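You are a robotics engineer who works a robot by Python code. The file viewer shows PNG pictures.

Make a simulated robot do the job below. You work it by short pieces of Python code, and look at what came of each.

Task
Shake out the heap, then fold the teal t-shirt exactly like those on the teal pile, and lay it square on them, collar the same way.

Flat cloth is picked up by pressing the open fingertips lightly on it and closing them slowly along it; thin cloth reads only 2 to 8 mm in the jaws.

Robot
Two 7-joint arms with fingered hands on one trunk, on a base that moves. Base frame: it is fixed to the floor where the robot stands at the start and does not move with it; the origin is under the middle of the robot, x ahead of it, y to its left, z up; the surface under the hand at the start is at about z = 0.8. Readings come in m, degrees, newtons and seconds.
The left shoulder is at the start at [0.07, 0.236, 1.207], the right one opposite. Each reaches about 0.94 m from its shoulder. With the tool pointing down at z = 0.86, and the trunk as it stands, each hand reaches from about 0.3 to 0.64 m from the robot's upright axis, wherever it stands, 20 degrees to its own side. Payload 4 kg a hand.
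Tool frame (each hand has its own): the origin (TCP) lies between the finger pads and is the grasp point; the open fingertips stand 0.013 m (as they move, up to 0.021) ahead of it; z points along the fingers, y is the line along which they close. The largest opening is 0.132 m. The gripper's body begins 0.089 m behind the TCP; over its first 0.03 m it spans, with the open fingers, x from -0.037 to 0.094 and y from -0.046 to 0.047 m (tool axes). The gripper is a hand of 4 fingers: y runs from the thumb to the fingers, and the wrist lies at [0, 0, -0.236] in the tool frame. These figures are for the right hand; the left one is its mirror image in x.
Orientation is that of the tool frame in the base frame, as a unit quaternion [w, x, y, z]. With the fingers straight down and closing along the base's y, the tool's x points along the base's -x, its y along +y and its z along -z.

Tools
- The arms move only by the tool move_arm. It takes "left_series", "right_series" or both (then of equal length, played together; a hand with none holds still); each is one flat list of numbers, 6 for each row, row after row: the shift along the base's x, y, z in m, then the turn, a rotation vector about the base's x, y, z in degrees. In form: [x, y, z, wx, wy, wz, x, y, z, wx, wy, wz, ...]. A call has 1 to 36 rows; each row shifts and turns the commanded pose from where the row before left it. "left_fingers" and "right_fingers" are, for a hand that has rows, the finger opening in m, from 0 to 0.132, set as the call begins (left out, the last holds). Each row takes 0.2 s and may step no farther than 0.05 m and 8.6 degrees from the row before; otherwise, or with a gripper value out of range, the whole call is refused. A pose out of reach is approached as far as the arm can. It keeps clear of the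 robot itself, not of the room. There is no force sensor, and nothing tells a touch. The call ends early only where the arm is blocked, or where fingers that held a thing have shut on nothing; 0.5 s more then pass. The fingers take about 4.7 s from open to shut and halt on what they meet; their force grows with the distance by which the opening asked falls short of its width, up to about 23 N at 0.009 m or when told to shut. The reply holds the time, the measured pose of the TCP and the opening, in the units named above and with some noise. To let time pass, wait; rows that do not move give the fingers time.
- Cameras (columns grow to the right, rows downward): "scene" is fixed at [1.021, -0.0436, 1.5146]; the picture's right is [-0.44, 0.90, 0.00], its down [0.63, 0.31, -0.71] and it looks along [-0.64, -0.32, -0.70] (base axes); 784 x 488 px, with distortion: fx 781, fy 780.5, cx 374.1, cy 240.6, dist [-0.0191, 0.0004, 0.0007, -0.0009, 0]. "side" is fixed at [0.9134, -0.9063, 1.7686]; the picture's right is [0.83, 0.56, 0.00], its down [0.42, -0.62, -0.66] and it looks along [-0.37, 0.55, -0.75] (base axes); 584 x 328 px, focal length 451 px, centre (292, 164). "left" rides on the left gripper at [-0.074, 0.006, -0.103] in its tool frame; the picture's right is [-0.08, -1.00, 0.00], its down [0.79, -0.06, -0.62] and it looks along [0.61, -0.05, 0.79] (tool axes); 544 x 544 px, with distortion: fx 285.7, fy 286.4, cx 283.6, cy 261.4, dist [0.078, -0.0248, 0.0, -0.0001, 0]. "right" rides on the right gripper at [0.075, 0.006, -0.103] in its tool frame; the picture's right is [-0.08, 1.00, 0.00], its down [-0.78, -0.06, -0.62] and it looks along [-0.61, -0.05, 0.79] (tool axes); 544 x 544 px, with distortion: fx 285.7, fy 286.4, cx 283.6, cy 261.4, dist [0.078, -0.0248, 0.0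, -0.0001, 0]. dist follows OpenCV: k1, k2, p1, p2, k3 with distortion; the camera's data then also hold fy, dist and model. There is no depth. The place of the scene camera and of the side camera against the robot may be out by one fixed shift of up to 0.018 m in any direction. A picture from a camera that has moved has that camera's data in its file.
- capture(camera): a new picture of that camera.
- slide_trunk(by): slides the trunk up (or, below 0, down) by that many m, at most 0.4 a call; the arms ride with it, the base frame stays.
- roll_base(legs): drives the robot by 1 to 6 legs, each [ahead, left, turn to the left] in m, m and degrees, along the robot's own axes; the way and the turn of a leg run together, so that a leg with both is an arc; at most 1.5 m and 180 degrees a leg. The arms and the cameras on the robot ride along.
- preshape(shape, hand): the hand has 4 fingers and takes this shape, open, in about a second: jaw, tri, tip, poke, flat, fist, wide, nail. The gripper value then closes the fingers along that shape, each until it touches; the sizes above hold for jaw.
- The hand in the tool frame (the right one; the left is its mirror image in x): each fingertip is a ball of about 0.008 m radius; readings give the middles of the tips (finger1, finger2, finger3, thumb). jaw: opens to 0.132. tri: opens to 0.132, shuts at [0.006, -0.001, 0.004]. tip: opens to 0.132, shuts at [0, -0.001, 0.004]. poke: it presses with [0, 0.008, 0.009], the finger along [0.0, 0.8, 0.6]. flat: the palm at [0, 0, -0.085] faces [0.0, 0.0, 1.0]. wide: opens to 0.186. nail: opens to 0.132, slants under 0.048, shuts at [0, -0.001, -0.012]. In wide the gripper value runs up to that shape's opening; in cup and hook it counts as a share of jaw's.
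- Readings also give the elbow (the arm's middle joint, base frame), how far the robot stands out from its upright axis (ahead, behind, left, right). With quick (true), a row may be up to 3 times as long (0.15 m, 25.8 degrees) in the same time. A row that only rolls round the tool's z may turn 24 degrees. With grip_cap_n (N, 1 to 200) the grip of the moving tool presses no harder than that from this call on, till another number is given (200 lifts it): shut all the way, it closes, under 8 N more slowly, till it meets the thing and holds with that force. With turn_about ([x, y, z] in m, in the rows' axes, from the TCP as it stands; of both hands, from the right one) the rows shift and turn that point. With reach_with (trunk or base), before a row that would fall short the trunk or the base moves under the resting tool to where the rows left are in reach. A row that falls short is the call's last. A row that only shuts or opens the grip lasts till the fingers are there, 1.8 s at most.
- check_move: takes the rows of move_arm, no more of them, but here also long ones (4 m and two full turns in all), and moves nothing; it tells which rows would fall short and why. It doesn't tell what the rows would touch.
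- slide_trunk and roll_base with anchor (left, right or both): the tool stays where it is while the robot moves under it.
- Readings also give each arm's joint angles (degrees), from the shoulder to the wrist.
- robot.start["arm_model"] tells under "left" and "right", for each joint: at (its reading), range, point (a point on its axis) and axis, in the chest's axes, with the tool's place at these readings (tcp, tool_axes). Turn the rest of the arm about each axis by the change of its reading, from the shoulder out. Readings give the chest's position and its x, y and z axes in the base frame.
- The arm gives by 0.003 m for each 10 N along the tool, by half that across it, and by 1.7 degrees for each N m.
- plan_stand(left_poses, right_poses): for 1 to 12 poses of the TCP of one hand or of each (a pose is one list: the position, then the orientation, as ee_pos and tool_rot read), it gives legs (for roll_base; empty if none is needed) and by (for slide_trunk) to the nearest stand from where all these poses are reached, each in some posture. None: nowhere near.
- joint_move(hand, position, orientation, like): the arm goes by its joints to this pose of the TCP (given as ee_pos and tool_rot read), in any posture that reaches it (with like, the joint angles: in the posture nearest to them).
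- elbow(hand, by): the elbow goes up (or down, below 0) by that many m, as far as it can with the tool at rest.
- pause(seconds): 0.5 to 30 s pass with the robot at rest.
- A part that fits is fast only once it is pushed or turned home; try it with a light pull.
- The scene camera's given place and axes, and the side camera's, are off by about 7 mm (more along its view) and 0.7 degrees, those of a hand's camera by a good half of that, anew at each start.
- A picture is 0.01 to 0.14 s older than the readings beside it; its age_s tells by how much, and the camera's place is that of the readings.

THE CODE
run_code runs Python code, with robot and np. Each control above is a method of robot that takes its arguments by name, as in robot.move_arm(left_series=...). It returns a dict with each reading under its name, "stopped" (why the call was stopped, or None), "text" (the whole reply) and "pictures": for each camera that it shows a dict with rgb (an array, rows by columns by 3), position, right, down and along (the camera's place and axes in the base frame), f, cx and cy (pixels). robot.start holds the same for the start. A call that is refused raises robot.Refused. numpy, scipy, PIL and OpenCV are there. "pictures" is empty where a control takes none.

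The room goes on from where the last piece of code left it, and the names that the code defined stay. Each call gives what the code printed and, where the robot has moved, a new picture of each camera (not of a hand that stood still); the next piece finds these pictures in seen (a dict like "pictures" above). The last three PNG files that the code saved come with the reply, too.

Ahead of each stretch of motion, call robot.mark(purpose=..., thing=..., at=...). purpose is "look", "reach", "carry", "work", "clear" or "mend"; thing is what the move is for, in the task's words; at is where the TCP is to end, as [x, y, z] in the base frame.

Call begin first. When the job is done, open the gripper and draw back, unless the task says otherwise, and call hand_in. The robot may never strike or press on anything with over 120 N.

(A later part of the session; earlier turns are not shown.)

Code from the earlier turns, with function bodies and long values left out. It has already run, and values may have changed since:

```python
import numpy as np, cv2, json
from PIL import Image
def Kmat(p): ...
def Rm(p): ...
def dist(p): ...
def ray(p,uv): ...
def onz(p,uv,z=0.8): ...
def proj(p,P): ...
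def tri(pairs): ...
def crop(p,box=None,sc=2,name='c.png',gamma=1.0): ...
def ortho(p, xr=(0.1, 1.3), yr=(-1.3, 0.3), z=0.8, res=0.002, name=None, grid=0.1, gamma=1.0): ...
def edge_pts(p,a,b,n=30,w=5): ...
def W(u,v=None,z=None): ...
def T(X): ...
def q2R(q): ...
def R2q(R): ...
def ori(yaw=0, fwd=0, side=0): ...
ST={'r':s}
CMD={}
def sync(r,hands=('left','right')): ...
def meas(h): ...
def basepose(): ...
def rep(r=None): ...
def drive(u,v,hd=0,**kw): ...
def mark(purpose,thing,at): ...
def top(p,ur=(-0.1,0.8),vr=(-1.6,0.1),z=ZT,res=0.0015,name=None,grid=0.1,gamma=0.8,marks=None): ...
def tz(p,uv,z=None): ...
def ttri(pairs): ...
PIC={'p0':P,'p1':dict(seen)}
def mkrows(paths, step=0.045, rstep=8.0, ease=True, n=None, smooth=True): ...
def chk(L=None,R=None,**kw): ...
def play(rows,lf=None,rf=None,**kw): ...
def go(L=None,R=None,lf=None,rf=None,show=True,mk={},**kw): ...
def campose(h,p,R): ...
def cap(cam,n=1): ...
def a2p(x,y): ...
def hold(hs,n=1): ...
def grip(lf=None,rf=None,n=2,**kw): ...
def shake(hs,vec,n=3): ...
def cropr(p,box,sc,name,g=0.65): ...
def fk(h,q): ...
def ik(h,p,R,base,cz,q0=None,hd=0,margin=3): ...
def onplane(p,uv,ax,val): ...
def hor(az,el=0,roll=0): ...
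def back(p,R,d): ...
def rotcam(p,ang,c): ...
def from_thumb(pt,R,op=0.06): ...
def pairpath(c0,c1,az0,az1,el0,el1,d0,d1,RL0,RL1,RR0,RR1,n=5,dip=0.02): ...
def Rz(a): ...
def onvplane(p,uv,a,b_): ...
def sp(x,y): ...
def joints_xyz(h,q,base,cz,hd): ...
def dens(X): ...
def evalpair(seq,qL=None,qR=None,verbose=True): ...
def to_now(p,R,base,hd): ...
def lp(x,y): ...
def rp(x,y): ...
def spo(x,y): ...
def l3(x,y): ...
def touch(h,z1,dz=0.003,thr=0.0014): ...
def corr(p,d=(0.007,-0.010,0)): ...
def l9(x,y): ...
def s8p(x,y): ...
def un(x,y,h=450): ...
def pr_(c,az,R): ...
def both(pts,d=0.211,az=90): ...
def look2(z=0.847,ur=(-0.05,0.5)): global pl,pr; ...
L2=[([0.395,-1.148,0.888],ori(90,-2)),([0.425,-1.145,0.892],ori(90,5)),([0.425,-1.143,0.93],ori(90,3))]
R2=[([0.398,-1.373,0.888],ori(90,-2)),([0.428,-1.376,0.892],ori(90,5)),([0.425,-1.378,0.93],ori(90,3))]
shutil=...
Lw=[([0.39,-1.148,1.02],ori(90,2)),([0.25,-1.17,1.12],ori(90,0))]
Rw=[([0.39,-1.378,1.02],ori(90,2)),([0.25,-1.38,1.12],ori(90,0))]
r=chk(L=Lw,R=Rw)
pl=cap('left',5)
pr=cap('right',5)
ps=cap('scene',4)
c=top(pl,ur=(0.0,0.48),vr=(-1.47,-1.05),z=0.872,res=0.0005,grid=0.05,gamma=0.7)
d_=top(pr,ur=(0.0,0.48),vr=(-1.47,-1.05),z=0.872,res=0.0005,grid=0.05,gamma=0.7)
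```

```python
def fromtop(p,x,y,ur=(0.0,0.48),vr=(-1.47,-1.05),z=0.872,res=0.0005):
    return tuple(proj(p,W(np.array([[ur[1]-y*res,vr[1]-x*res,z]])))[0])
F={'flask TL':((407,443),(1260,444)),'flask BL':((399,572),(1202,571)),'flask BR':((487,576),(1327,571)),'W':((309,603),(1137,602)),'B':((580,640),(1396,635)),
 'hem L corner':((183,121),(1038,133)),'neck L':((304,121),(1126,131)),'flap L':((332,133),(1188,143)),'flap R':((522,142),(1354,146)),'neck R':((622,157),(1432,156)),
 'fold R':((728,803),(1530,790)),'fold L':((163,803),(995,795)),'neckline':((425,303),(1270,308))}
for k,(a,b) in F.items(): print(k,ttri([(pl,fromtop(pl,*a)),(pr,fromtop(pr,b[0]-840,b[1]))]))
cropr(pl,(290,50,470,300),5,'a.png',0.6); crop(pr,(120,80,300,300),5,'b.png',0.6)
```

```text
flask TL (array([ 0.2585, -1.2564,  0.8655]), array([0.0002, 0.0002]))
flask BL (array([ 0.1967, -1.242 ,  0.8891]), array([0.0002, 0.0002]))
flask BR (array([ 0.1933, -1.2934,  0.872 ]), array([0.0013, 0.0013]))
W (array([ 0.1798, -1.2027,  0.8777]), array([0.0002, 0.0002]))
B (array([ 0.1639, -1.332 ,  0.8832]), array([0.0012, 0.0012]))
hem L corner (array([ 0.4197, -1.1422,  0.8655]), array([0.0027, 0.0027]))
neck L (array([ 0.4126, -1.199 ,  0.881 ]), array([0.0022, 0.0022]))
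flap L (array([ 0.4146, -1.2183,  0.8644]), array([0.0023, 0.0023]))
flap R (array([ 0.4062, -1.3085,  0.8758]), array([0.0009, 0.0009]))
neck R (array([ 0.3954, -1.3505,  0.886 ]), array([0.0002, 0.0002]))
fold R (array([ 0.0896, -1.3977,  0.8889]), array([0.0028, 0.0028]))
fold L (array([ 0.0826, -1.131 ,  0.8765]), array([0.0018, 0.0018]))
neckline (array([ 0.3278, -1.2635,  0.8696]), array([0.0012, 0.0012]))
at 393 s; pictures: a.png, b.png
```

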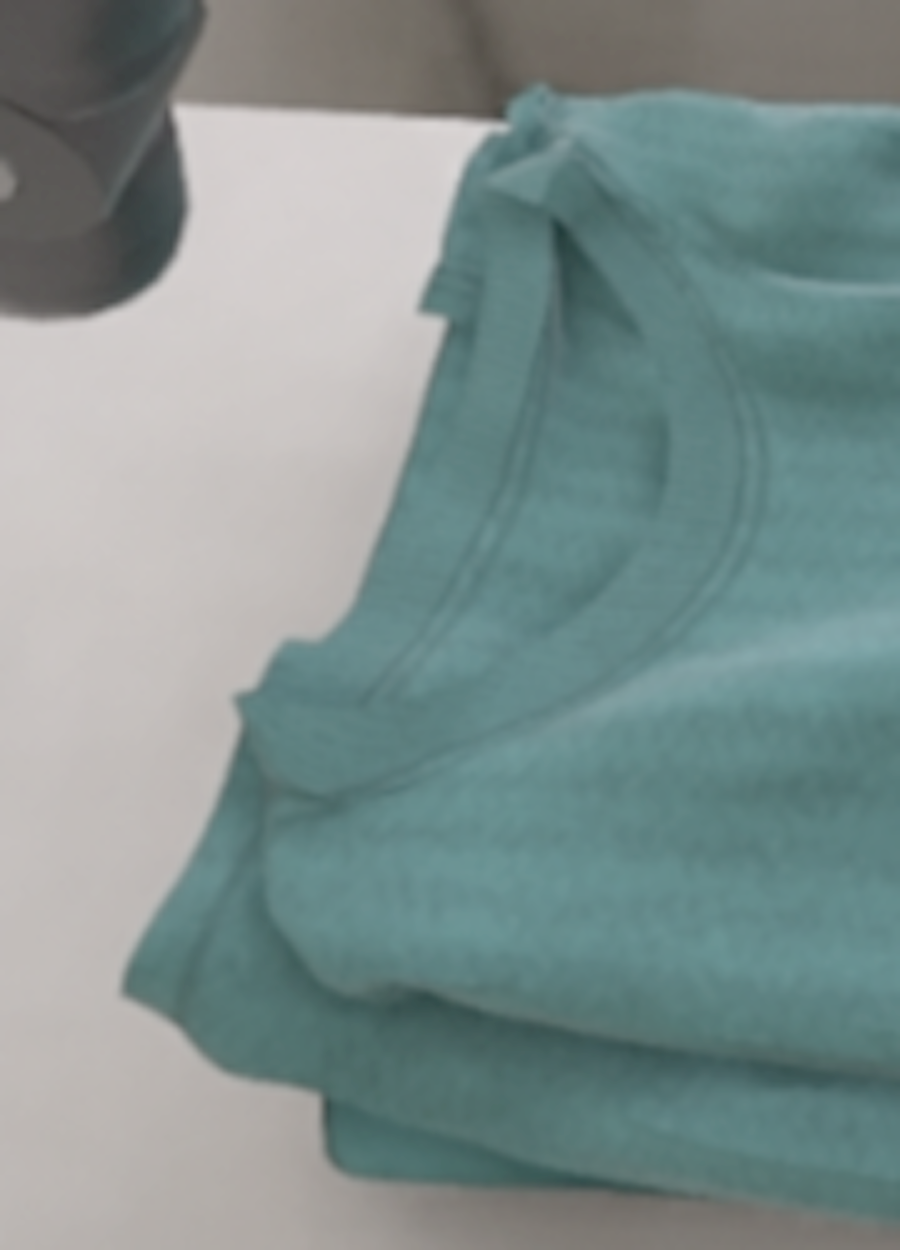

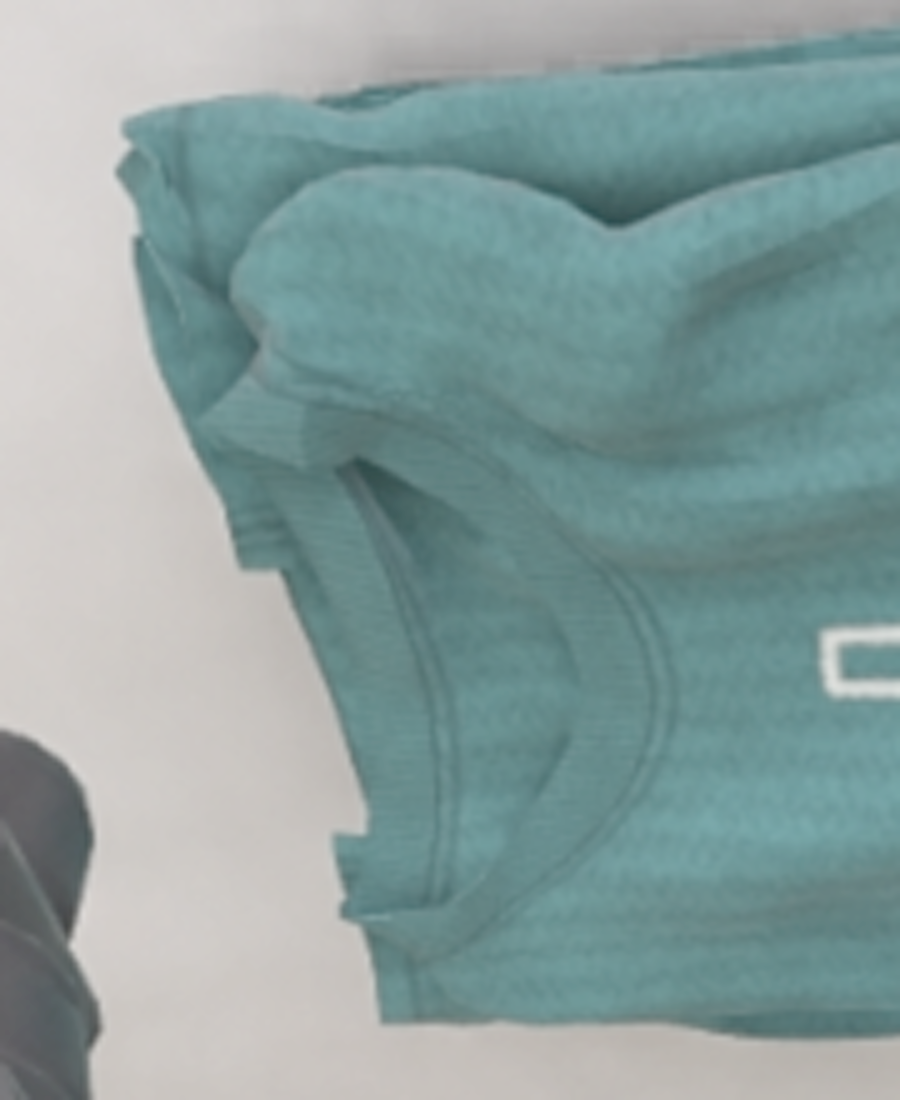

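```python
for ln in (0,-6,-12):
    Lw=[([0.10,-1.157,0.95],ori(90,ln)),([0.089,-1.156,0.872],ori(90,ln)),([0.06,-1.154,0.88],ori(90,ln)),([0.06,-1.154,0.93],ori(90,ln))]
    Rw=[([0.10,-1.373,0.95],ori(90,ln)),([0.094,-1.372,0.872],ori(90,ln)),([0.063,-1.37,0.88],ori(90,ln)),([0.063,-1.37,0.93],ori(90,ln))]
    print(ln); r=chk(L=Lw,R=Rw)
    b,hd=basepose(); evalpair([(Lw[i][0],Lw[i][1],Rw[i][0],Rw[i][1],b,1.35,hd) for i in (1,2)])
```

```text
0
11 rows: every row is in reach
left fingertips at the last pose, as now bent (base frame): [[0.229, -1.011, 0.924], [0.224, -1.033, 0.924], [0.22, -1.056, 0.924], [0.371, -1.064, 0.925]]
right fingertips at the last pose, as now bent (base frame): [[0.178, -1.268, 0.924], [0.183, -1.246, 0.924], [0.188, -1.223, 0.924], [0.329, -1.276, 0.926]]
L [  90  -15 -122  109  -59  -10   43] 0.0 R [  97   57 -139  129  -52  -22  -39] 0.0 gap 0.21
L [  89  -17 -121  112  -61  -11   48] 0.0 R [  98   61 -141  135  -53  -26  -39] 0.0 gap 0.21
-6
11 rows: every row is in reach
left fingertips at the last pose, as now bent (base frame): [[0.229, -1.011, 0.932], [0.224, -1.033, 0.932], [0.22, -1.056, 0.932], [0.37, -1.064, 0.917]]
right fingertips at the last pose, as now bent (base frame): [[0.178, -1.268, 0.932], [0.183, -1.246, 0.932], [0.188, -1.223, 0.932], [0.328, -1.276, 0.918]]
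L [  88  -10 -121  108  -57   -6   37] 0.0 R [  97   53 -138  126  -55  -14  -37] 0.0 gap 0.22
L [  88  -12 -120  111  -58   -7   42] 0.0 R [  98   56 -140  131  -56  -18  -36] 0.0 gap 0.22
-12
11 rows: every row is in reach
left fingertips at the last pose, as now bent (base frame): [[0.23, -1.011, 0.94], [0.225, -1.033, 0.94], [0.22, -1.056, 0.94], [0.369, -1.064, 0.91]]
right fingertips at the last pose, as now bent (base frame): [[0.179, -1.268, 0.94], [0.184, -1.246, 0.94], [0.188, -1.223, 0.94], [0.327, -1.276, 0.91]]
L [  87   -7 -121  105  -55    0   32] 0.0 R [  97   49 -137  121  -58   -7  -36] 0.0 gap 0.22
L [  87   -8 -119  109  -56   -2   37] 0.0 R [  98   52 -138  127  -59  -10  -35] 0.0 gap 0.22
at 393 s; pictures: scene, side
```

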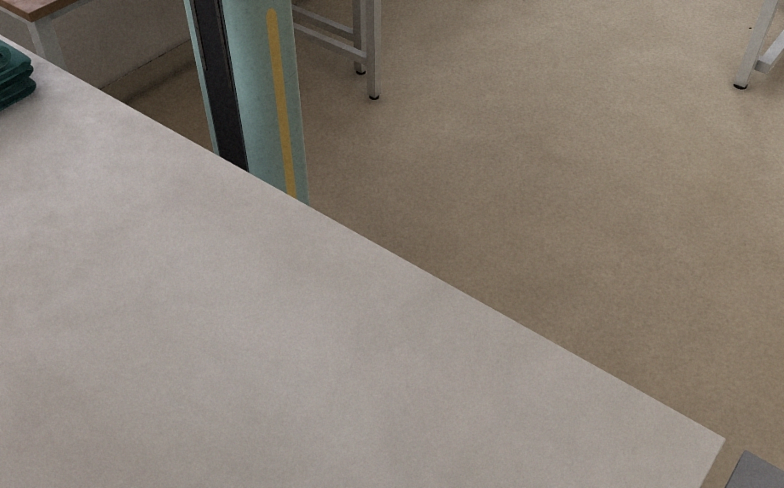

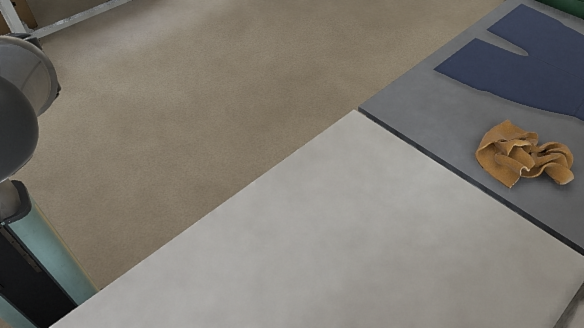

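```python
mark('reach','fold edge of the folded teal t-shirt',[0.089,-1.156,0.872])
r=robot.preshape(shape='tip',hand='left'); r=robot.preshape(shape='tip',hand='right'); ST['r']=r
go(L=[([0.12,-1.158,0.99],ori(90,-2)),([0.089,-1.156,0.915],ori(90,-2))],R=[([0.12,-1.374,0.99],ori(90,-2)),([0.094,-1.372,0.915],ori(90,-2))],lf=0.032,rf=0.032,mk=dict(n=16))
look2(0.872,ur=(-0.05,0.3))
ps=cap('scene',4); crop(ps,(0,0,100,130),6,'c.png',0.6)
print(ST['r']['left_fingertips'],ST['r']['right_fingertips'])
```

```text
t 398.7 stopped None base (array([-0.1577, -1.0233]), np.float64(-12.15)) chest z 1.3508
left [ 0.0882 -1.1552  0.9144] z [-0.03  0.   -1.  ] y [-1.   -0.    0.03] open 0.0326 q [95.1, -11.5, -117.9, 114.6, -60.3, -5.8, 45.3] elb [ 0.27 -0.98  1.37]
right [ 0.0941 -1.3718  0.9144] z [-0.04  0.   -1.  ] y [-1.    0.    0.04] open 0.0333 q [94.7, 61.2, -125.0, 133.5, -66.1, -17.4, -34.5] elb [-0.02 -1.6   1.35]
[[-0.0237, 0.1021, -0.0124], [-0.0002, 0.0243, 0.0049], [0.0236, 0.0997, -0.01], [-0.0002, -0.0265, 0.004]] [[0.0229, 0.1032, -0.0129], [0.0005, 0.0232, 0.0051], [-0.0232, 0.1026, -0.0137], [-0.0004, -0.026, 0.0029]]
at 399 s; pictures: scene, right, left, side, a.png, b.png, c.png
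```

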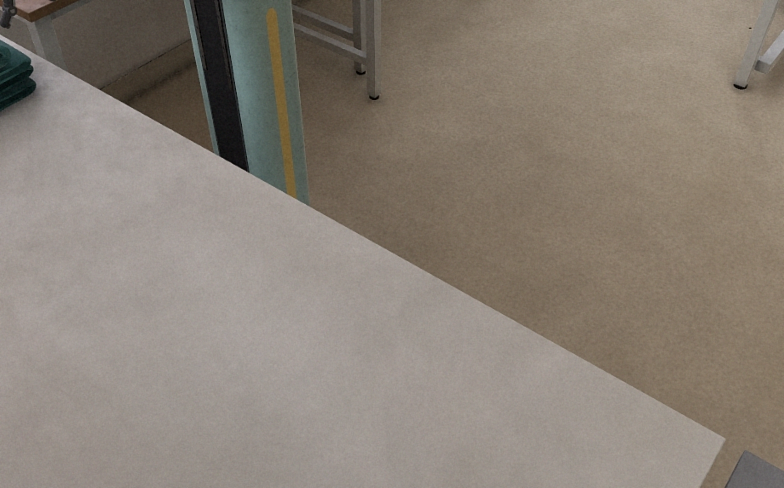

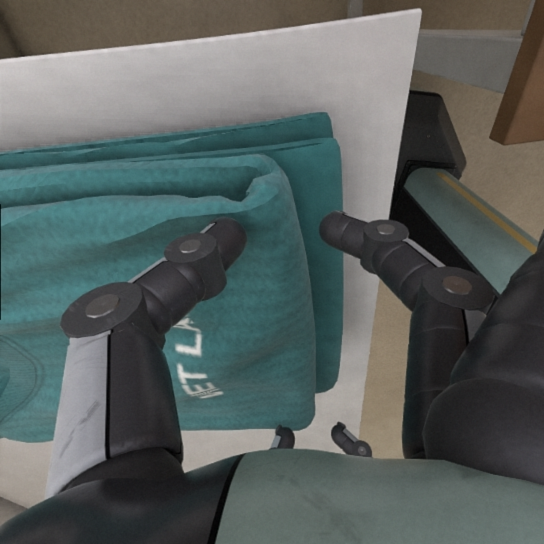

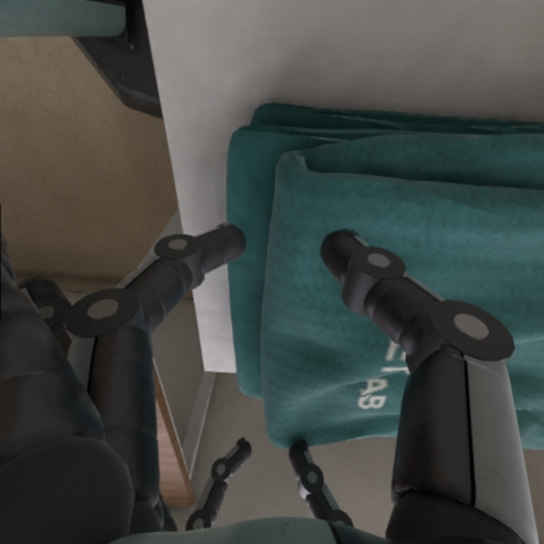

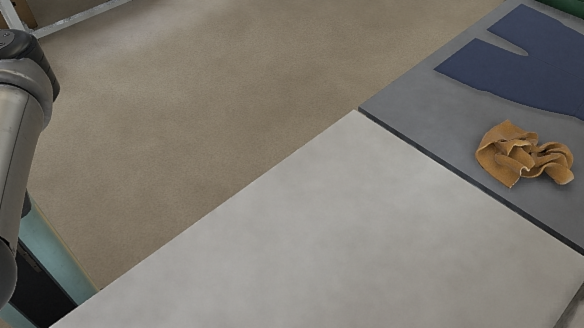

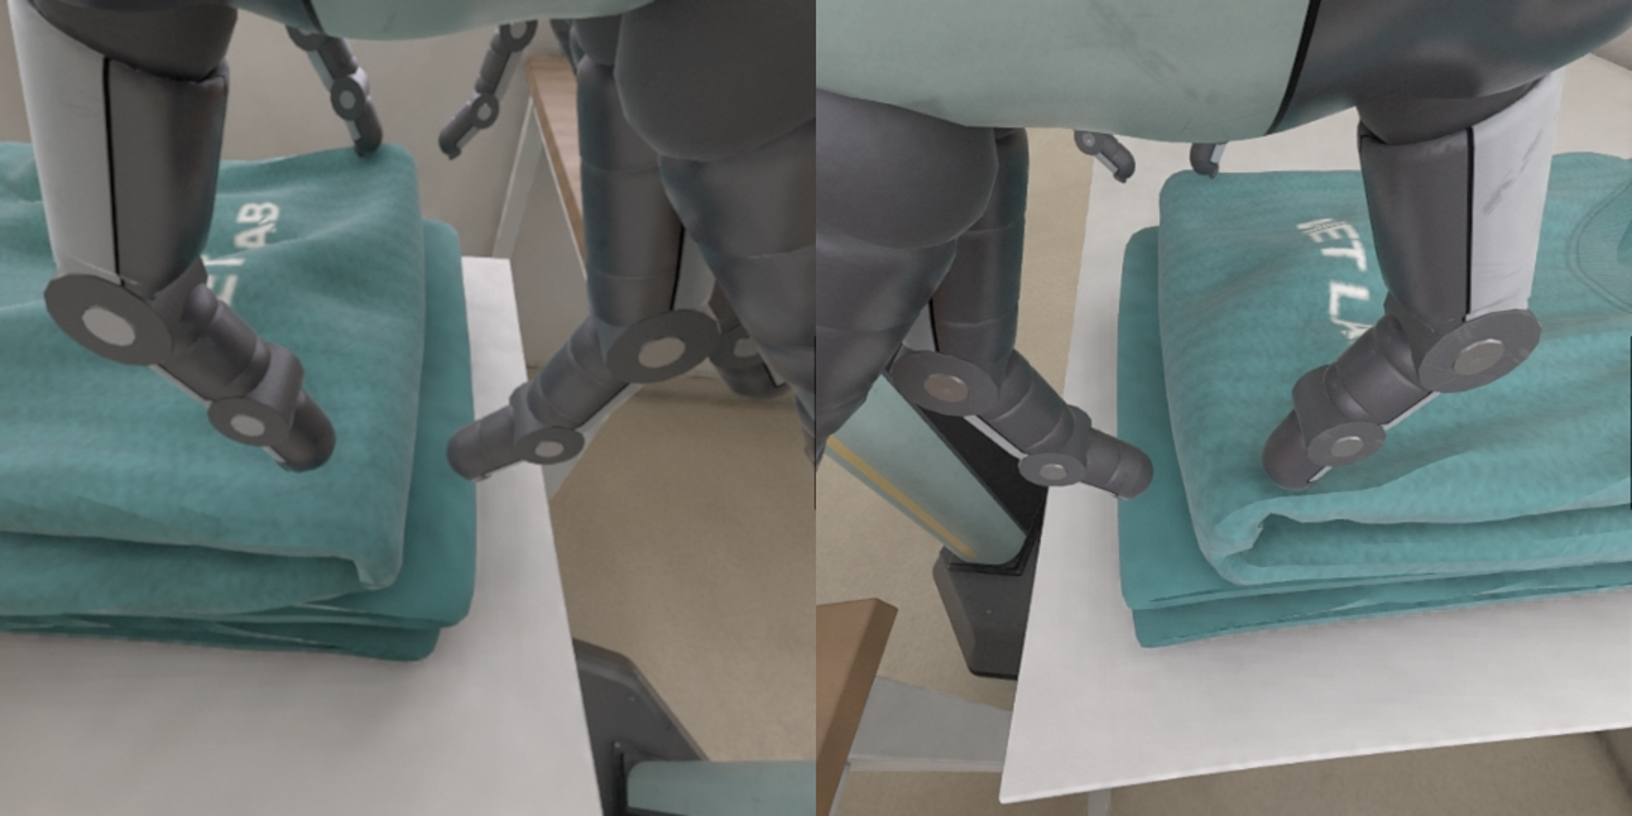

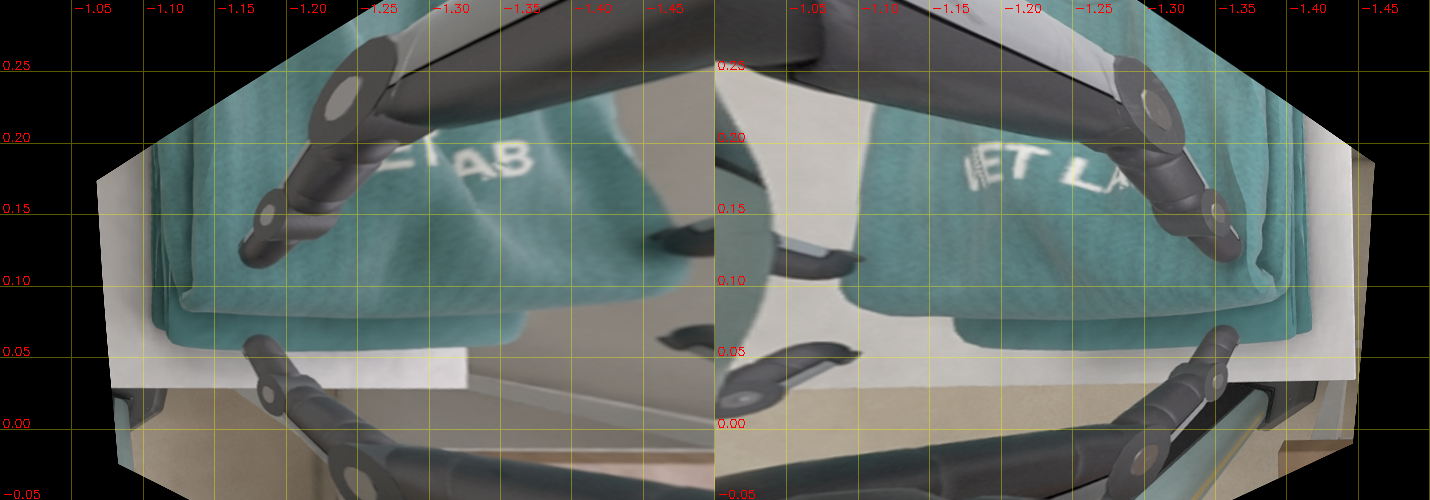

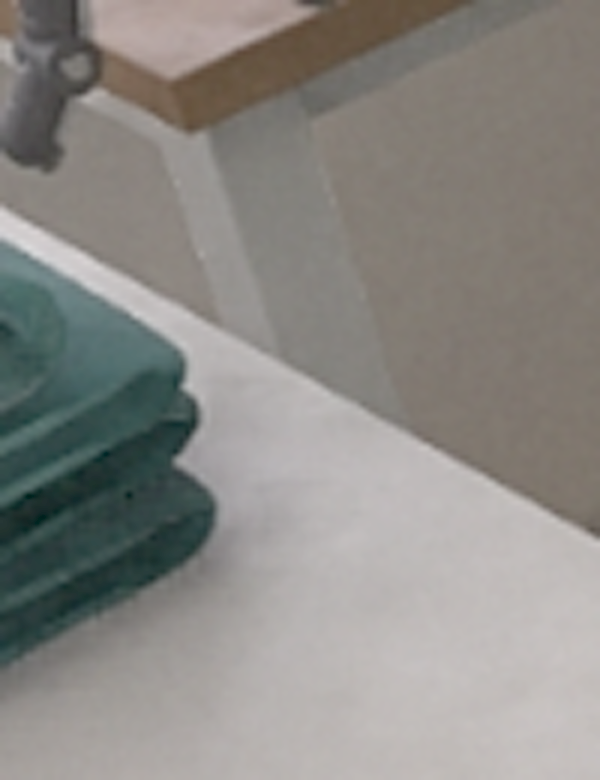

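```python
go(L=[([0.089,-1.156,0.875],ori(90,-1))],R=[([0.096,-1.366,0.876],ori(90,-1))],mk=dict(step=0.015),show=False)
print([meas(h)[0]-CMD[h][0] for h in ('left','right')])
grip(lf=0.0,rf=0.0,n=1)
look2(0.872,ur=(-0.05,0.3)); shutil.copy('a.png','c.png')
mark('work','fold edge of the folded teal t-shirt',[0.058,-1.154,0.88])
go(L=[([0.086,-1.156,0.882],ori(90,-1)),([0.057,-1.153,0.881],ori(90,-1))],R=[([0.093,-1.366,0.883],ori(90,-1)),([0.061,-1.364,0.882],ori(90,-1))],mk=dict(step=0.008))
look2(0.872,ur=(-0.05,0.3))
```

```text
[array([-0.0005,  0.0002,  0.0028]), array([ 0.0012, -0.0002,  0.0021])]
left open 0.0089 [[-0.0235, 0.0901, -0.0017], [0.0003, -0.0023, 0.0026], [0.023, 0.0914, -0.0018], [0.0004, -0.02, 0.0022]] dz [-0.      0.0004  0.0022]
right open 0.0092 [[0.0229, 0.0898, -0.0022], [0.0006, -0.002, 0.0039], [-0.0235, 0.0898, -0.0016], [-0.0004, -0.0214, 0.0032]] dz [0.0027 0.0006 0.002 ]
t 402.6
t 404.5 stopped None base (array([-0.1577, -1.0233]), np.float64(-12.15)) chest z 1.3487
left [ 0.0567 -1.1531  0.8816] z [-0.02  0.   -1.  ] y [-1.   -0.    0.02] open 0.0089 q [86.6, -14.1, -118.2, 113.2, -65.1, -12.9, 47.5] elb [ 0.26 -0.99  1.32]
right [ 0.0619 -1.3635  0.8819] z [-0.01  0.   -1.  ] y [-1.    0.    0.01] open 0.0089 q [85.9, 63.6, -124.2, 135.3, -63.0, -26.8, -36.6] elb [-0.03 -1.6   1.32]
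at 404 s; pictures: scene, right, left, side, c.png, a.png, b.png
```

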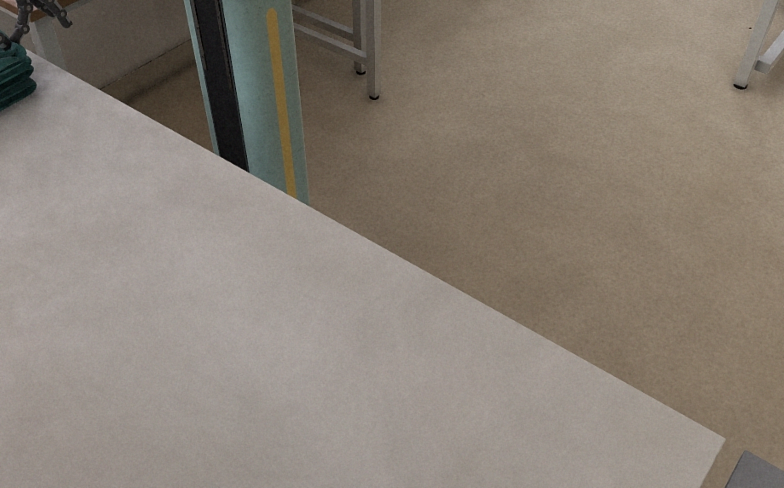

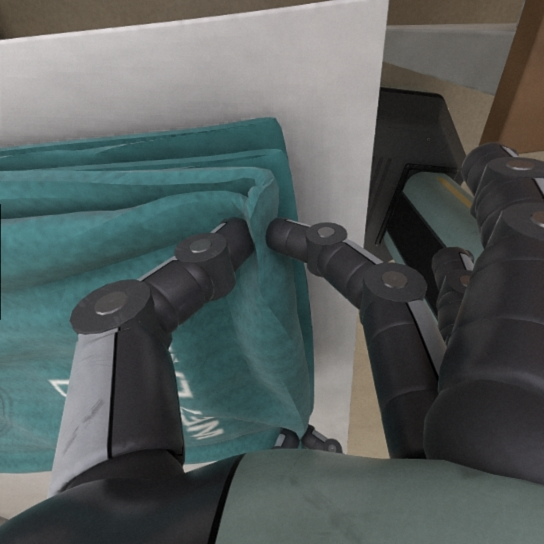

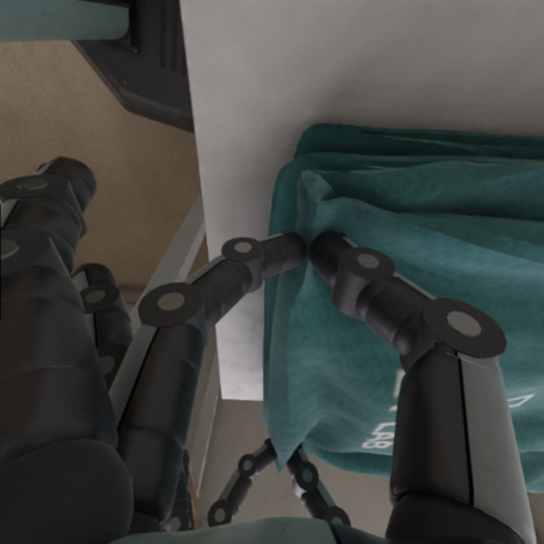

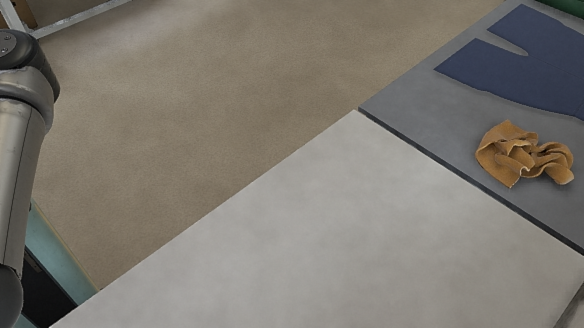

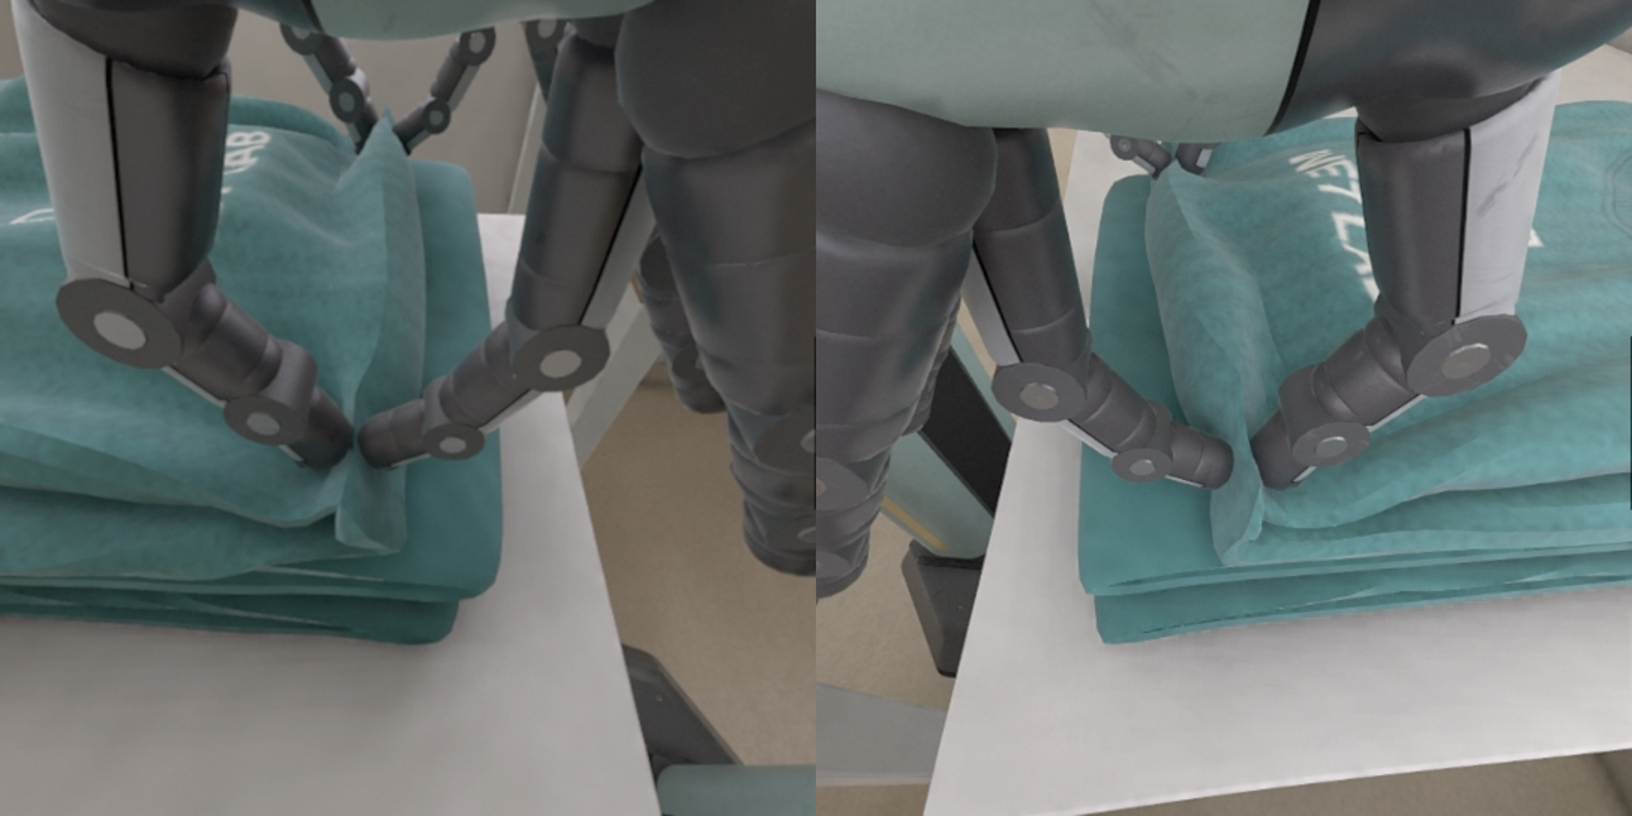

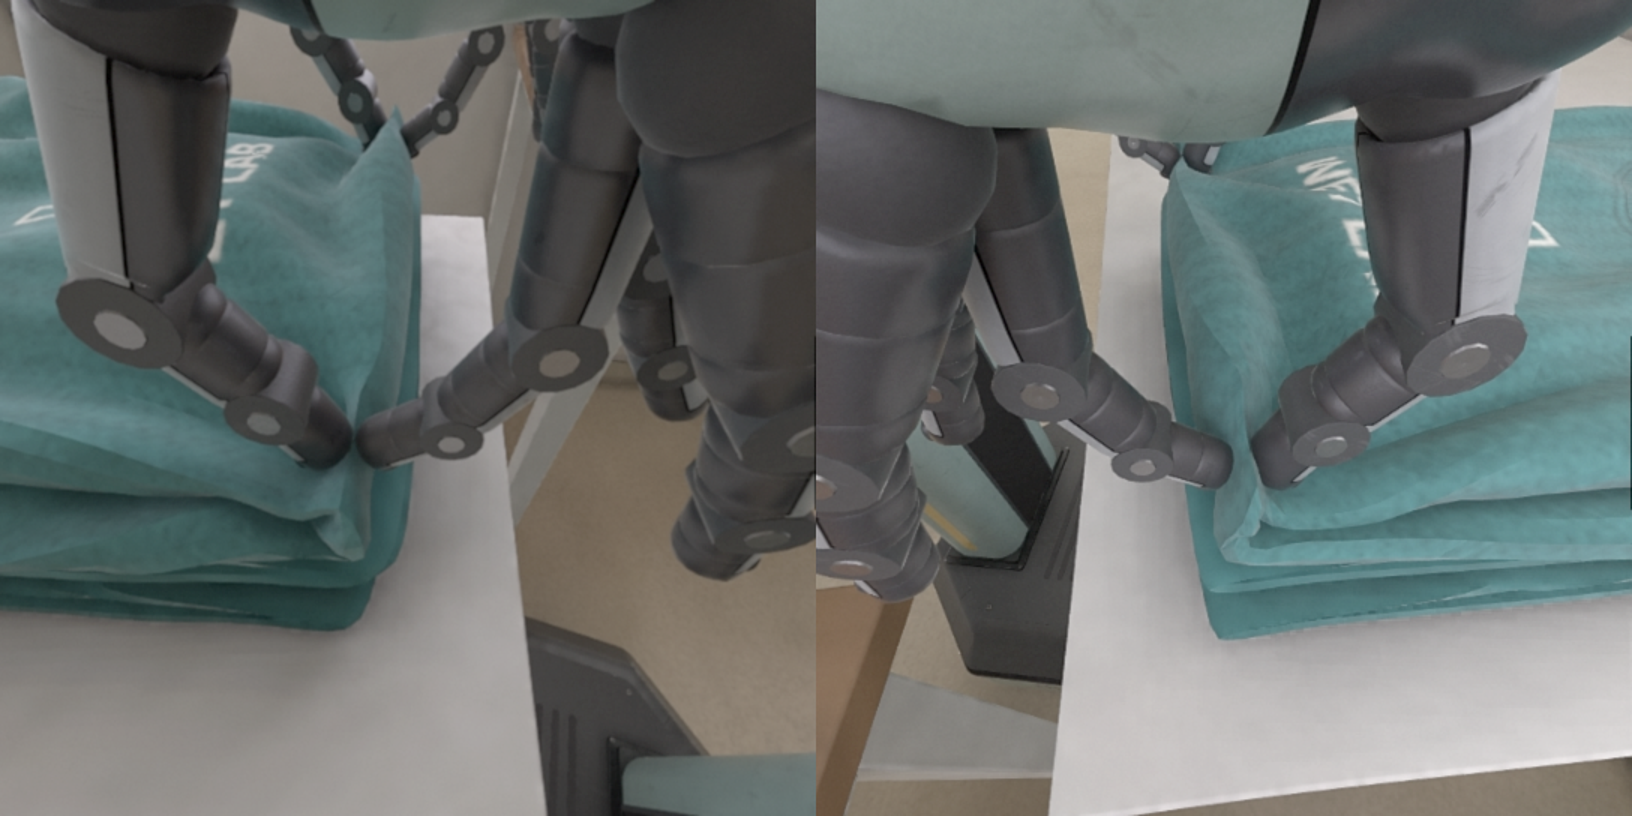

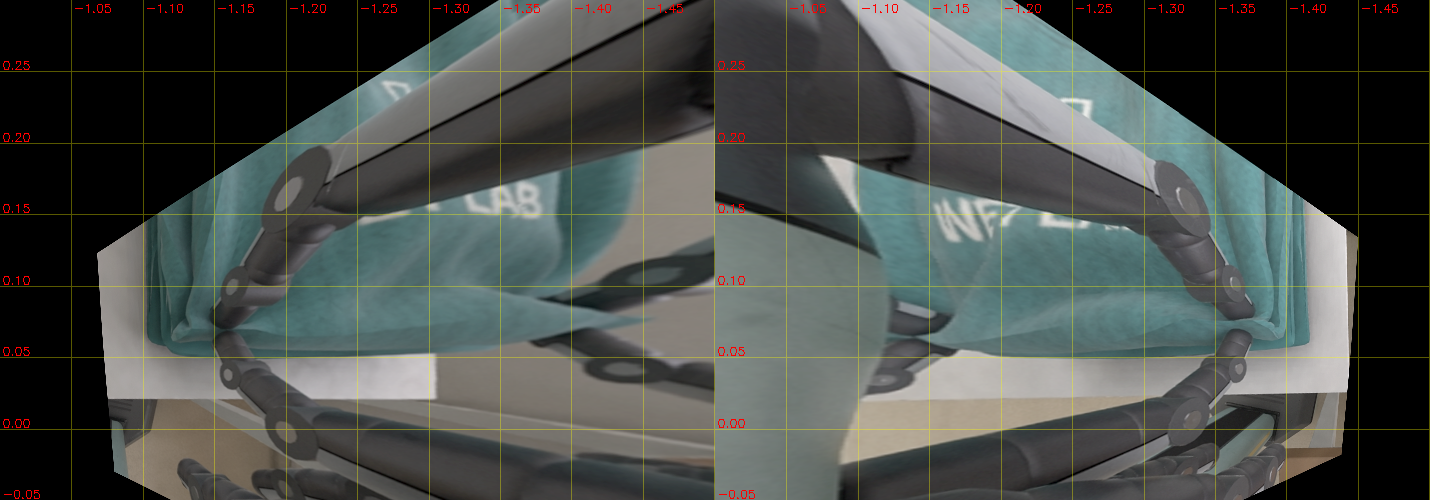

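```python
go(L=[([0.048,-1.153,0.881],ori(90,-1))],R=[([0.051,-1.364,0.882],ori(90,-1))],mk=dict(step=0.008),show=False)
mark('clear','fold edge of the folded teal t-shirt',[0.05,-1.153,0.93])
go(L=[([0.05,-1.153,0.887],ori(90,-1))],R=[([0.053,-1.364,0.888],ori(90,-1))],lf=0.036,rf=0.036,mk=dict(n=6),show=False)
mark('reach','shoulders of the folded teal t-shirt',[0.34,-1.165,0.88])
go(L=[([0.055,-1.153,0.935],ori(90,-1)),([0.18,-1.158,1.0],ori(90,-4)),([0.30,-1.163,0.985],ori(90,-8))],R=[([0.058,-1.364,0.935],ori(90,-1)),([0.18,-1.368,1.0],ori(90,-4)),([0.30,-1.372,0.985],ori(90,-8))],lf=0.04,rf=0.04)
look2(0.878,ur=(0.0,0.5))
ps=cap('scene',4); crop(ps,(0,0,100,130),6,'c.png',0.6)
```

```text
t 409.9 stopped None base (array([-0.1577, -1.0233]), np.float64(-12.15)) chest z 1.3484
left [ 0.2995 -1.163   0.985 ] z [-0.14 -0.   -0.99] y [-0.99  0.    0.14] open 0.0396 q [99.3, 3.3, -112.3, 87.5, -67.6, 17.9, 6.8] elb [ 0.3  -0.89  1.39]
right [ 0.3008 -1.3721  0.985 ] z [-0.14  0.   -0.99] y [-0.99 -0.    0.14] open 0.0407 q [102.8, 35.4, -119.2, 94.1, -73.1, 14.3, -45.7] elb [ 0.11 -1.51  1.4 ]
at 410 s; pictures: scene, right, left, side, a.png, b.png, c.png
```

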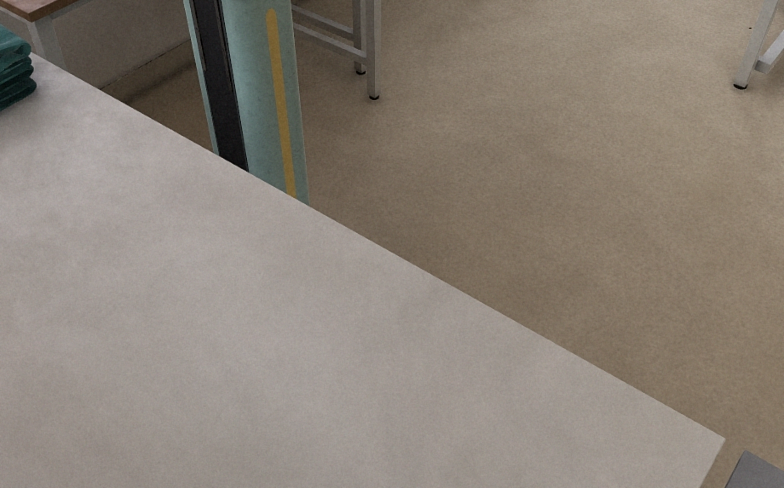

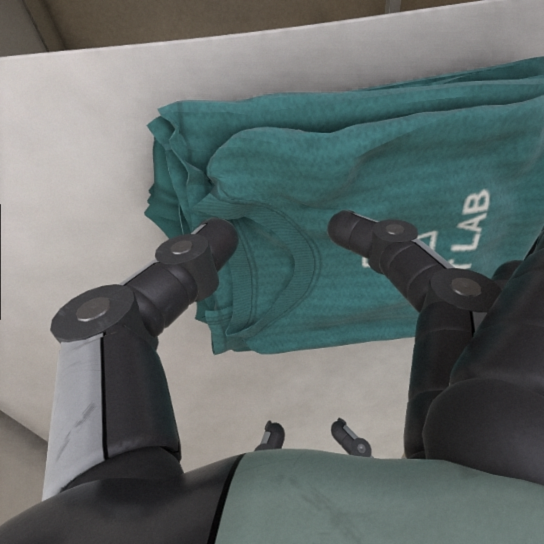

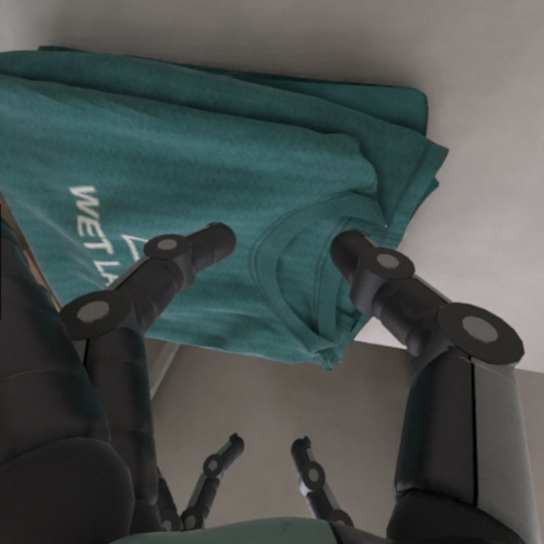

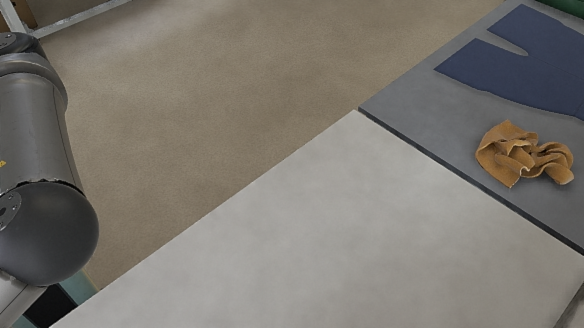

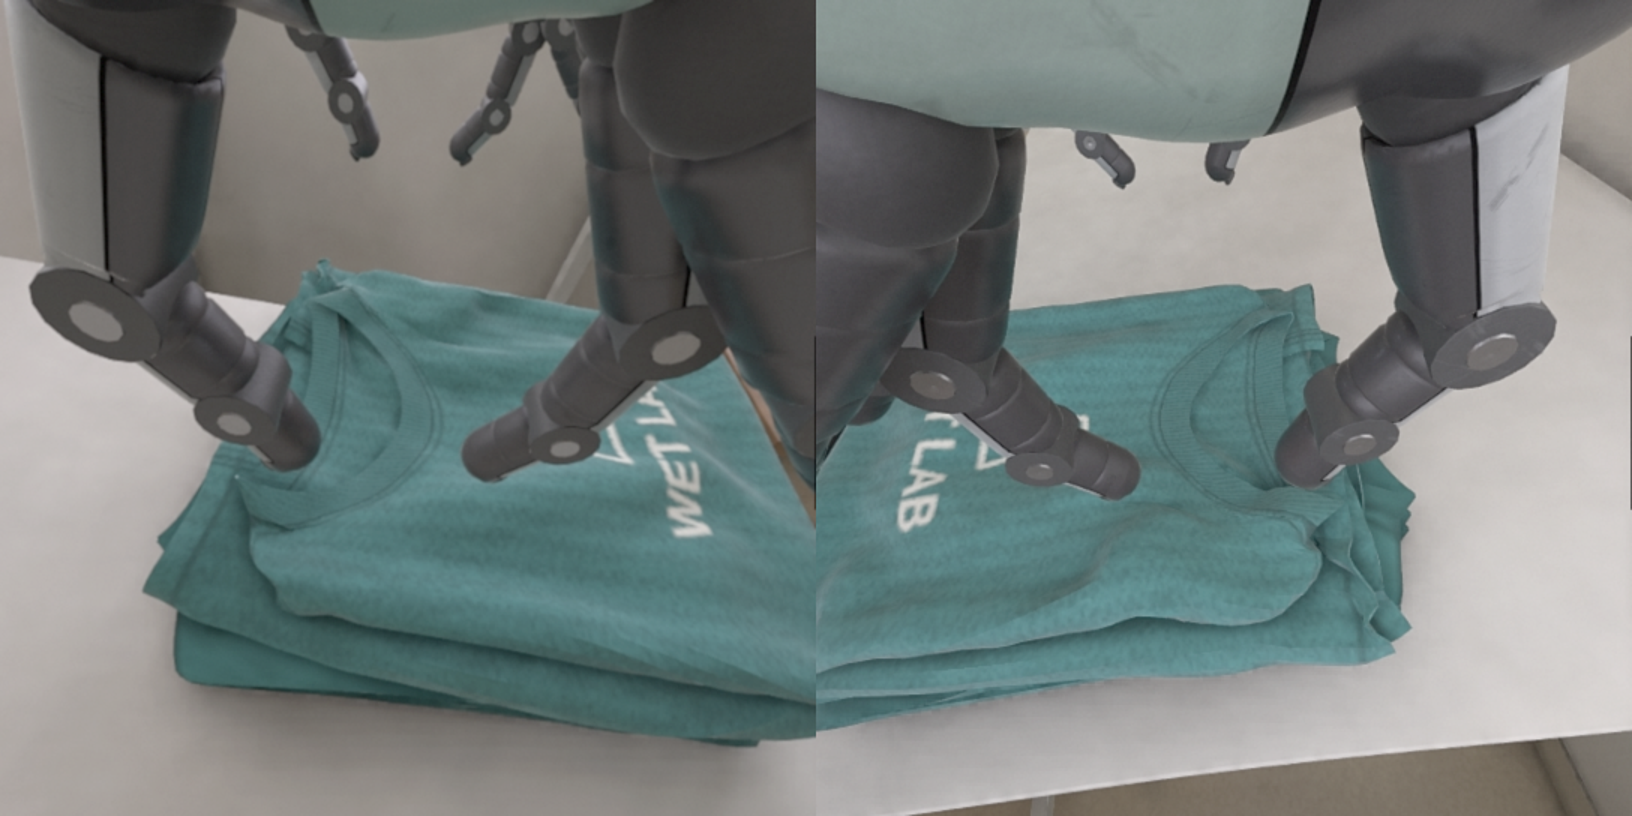

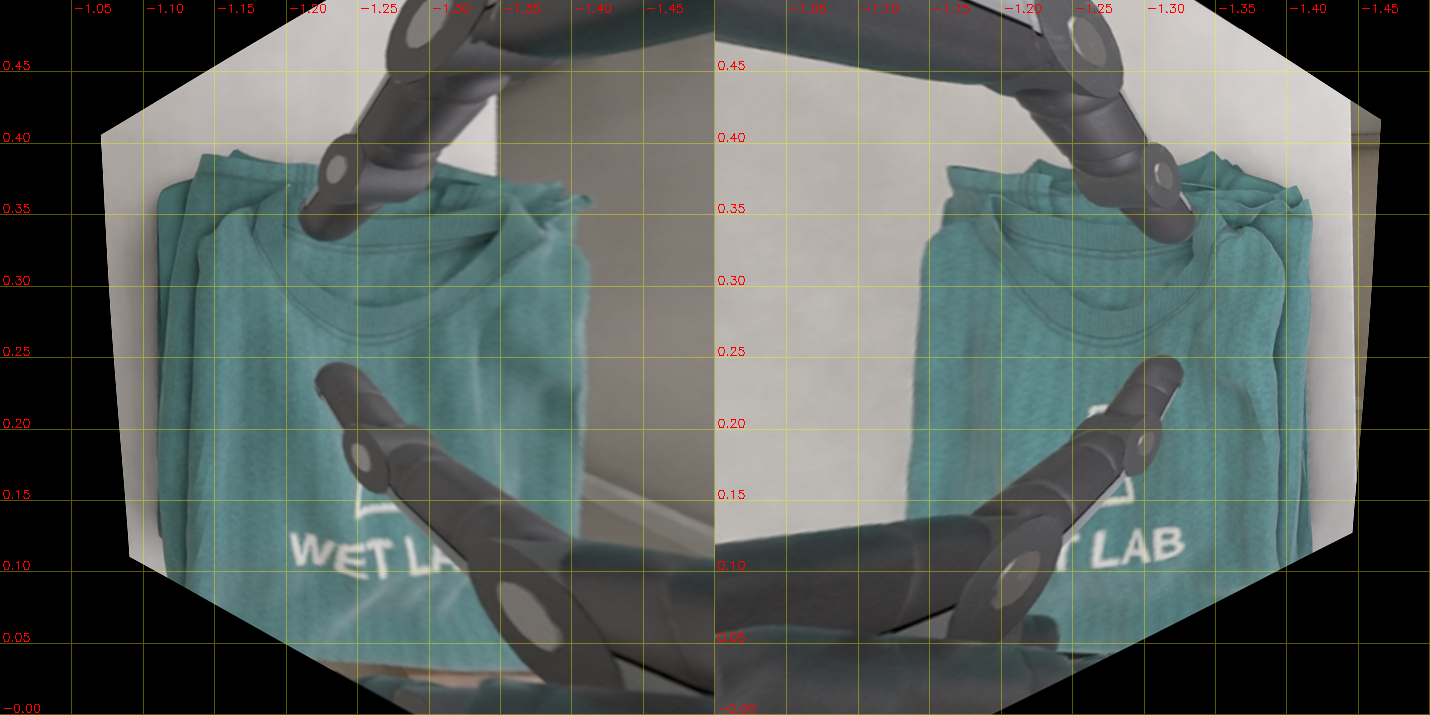

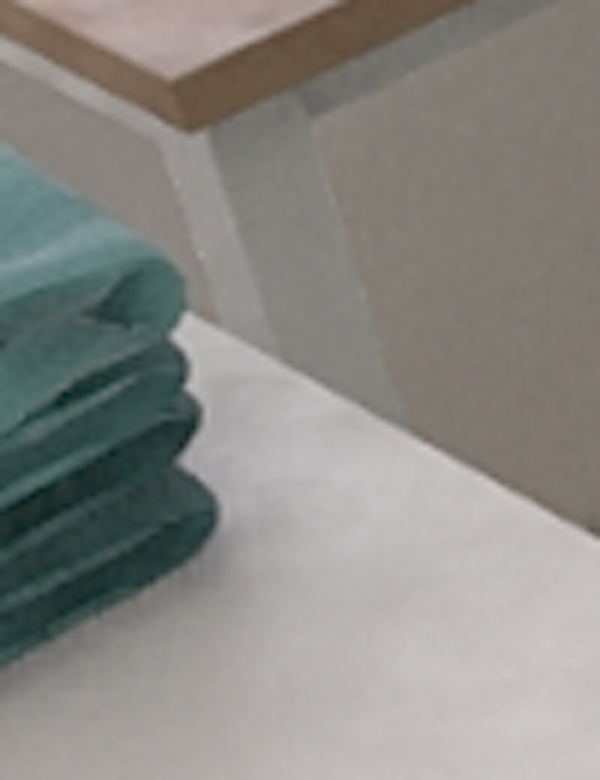

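```python
print(CMD)
look2(0.882)
```

```text
{'left': (array([ 0.3  , -1.163,  0.985]), Rotation.from_matrix(array([[-0.    , -0.9903, -0.1392],
                            [-1.    ,  0.    ,  0.    ],
                            [ 0.    ,  0.1392, -0.9903]]))), 'right': (array([ 0.3  , -1.372,  0.985]), Rotation.from_matrix(array([[-0.    , -0.9903, -0.1392],
                            [-1.    ,  0.    ,  0.    ],
                            [ 0.    ,  0.1392, -0.9903]])))}
at 410 s; pictures: a.png, b.png
```

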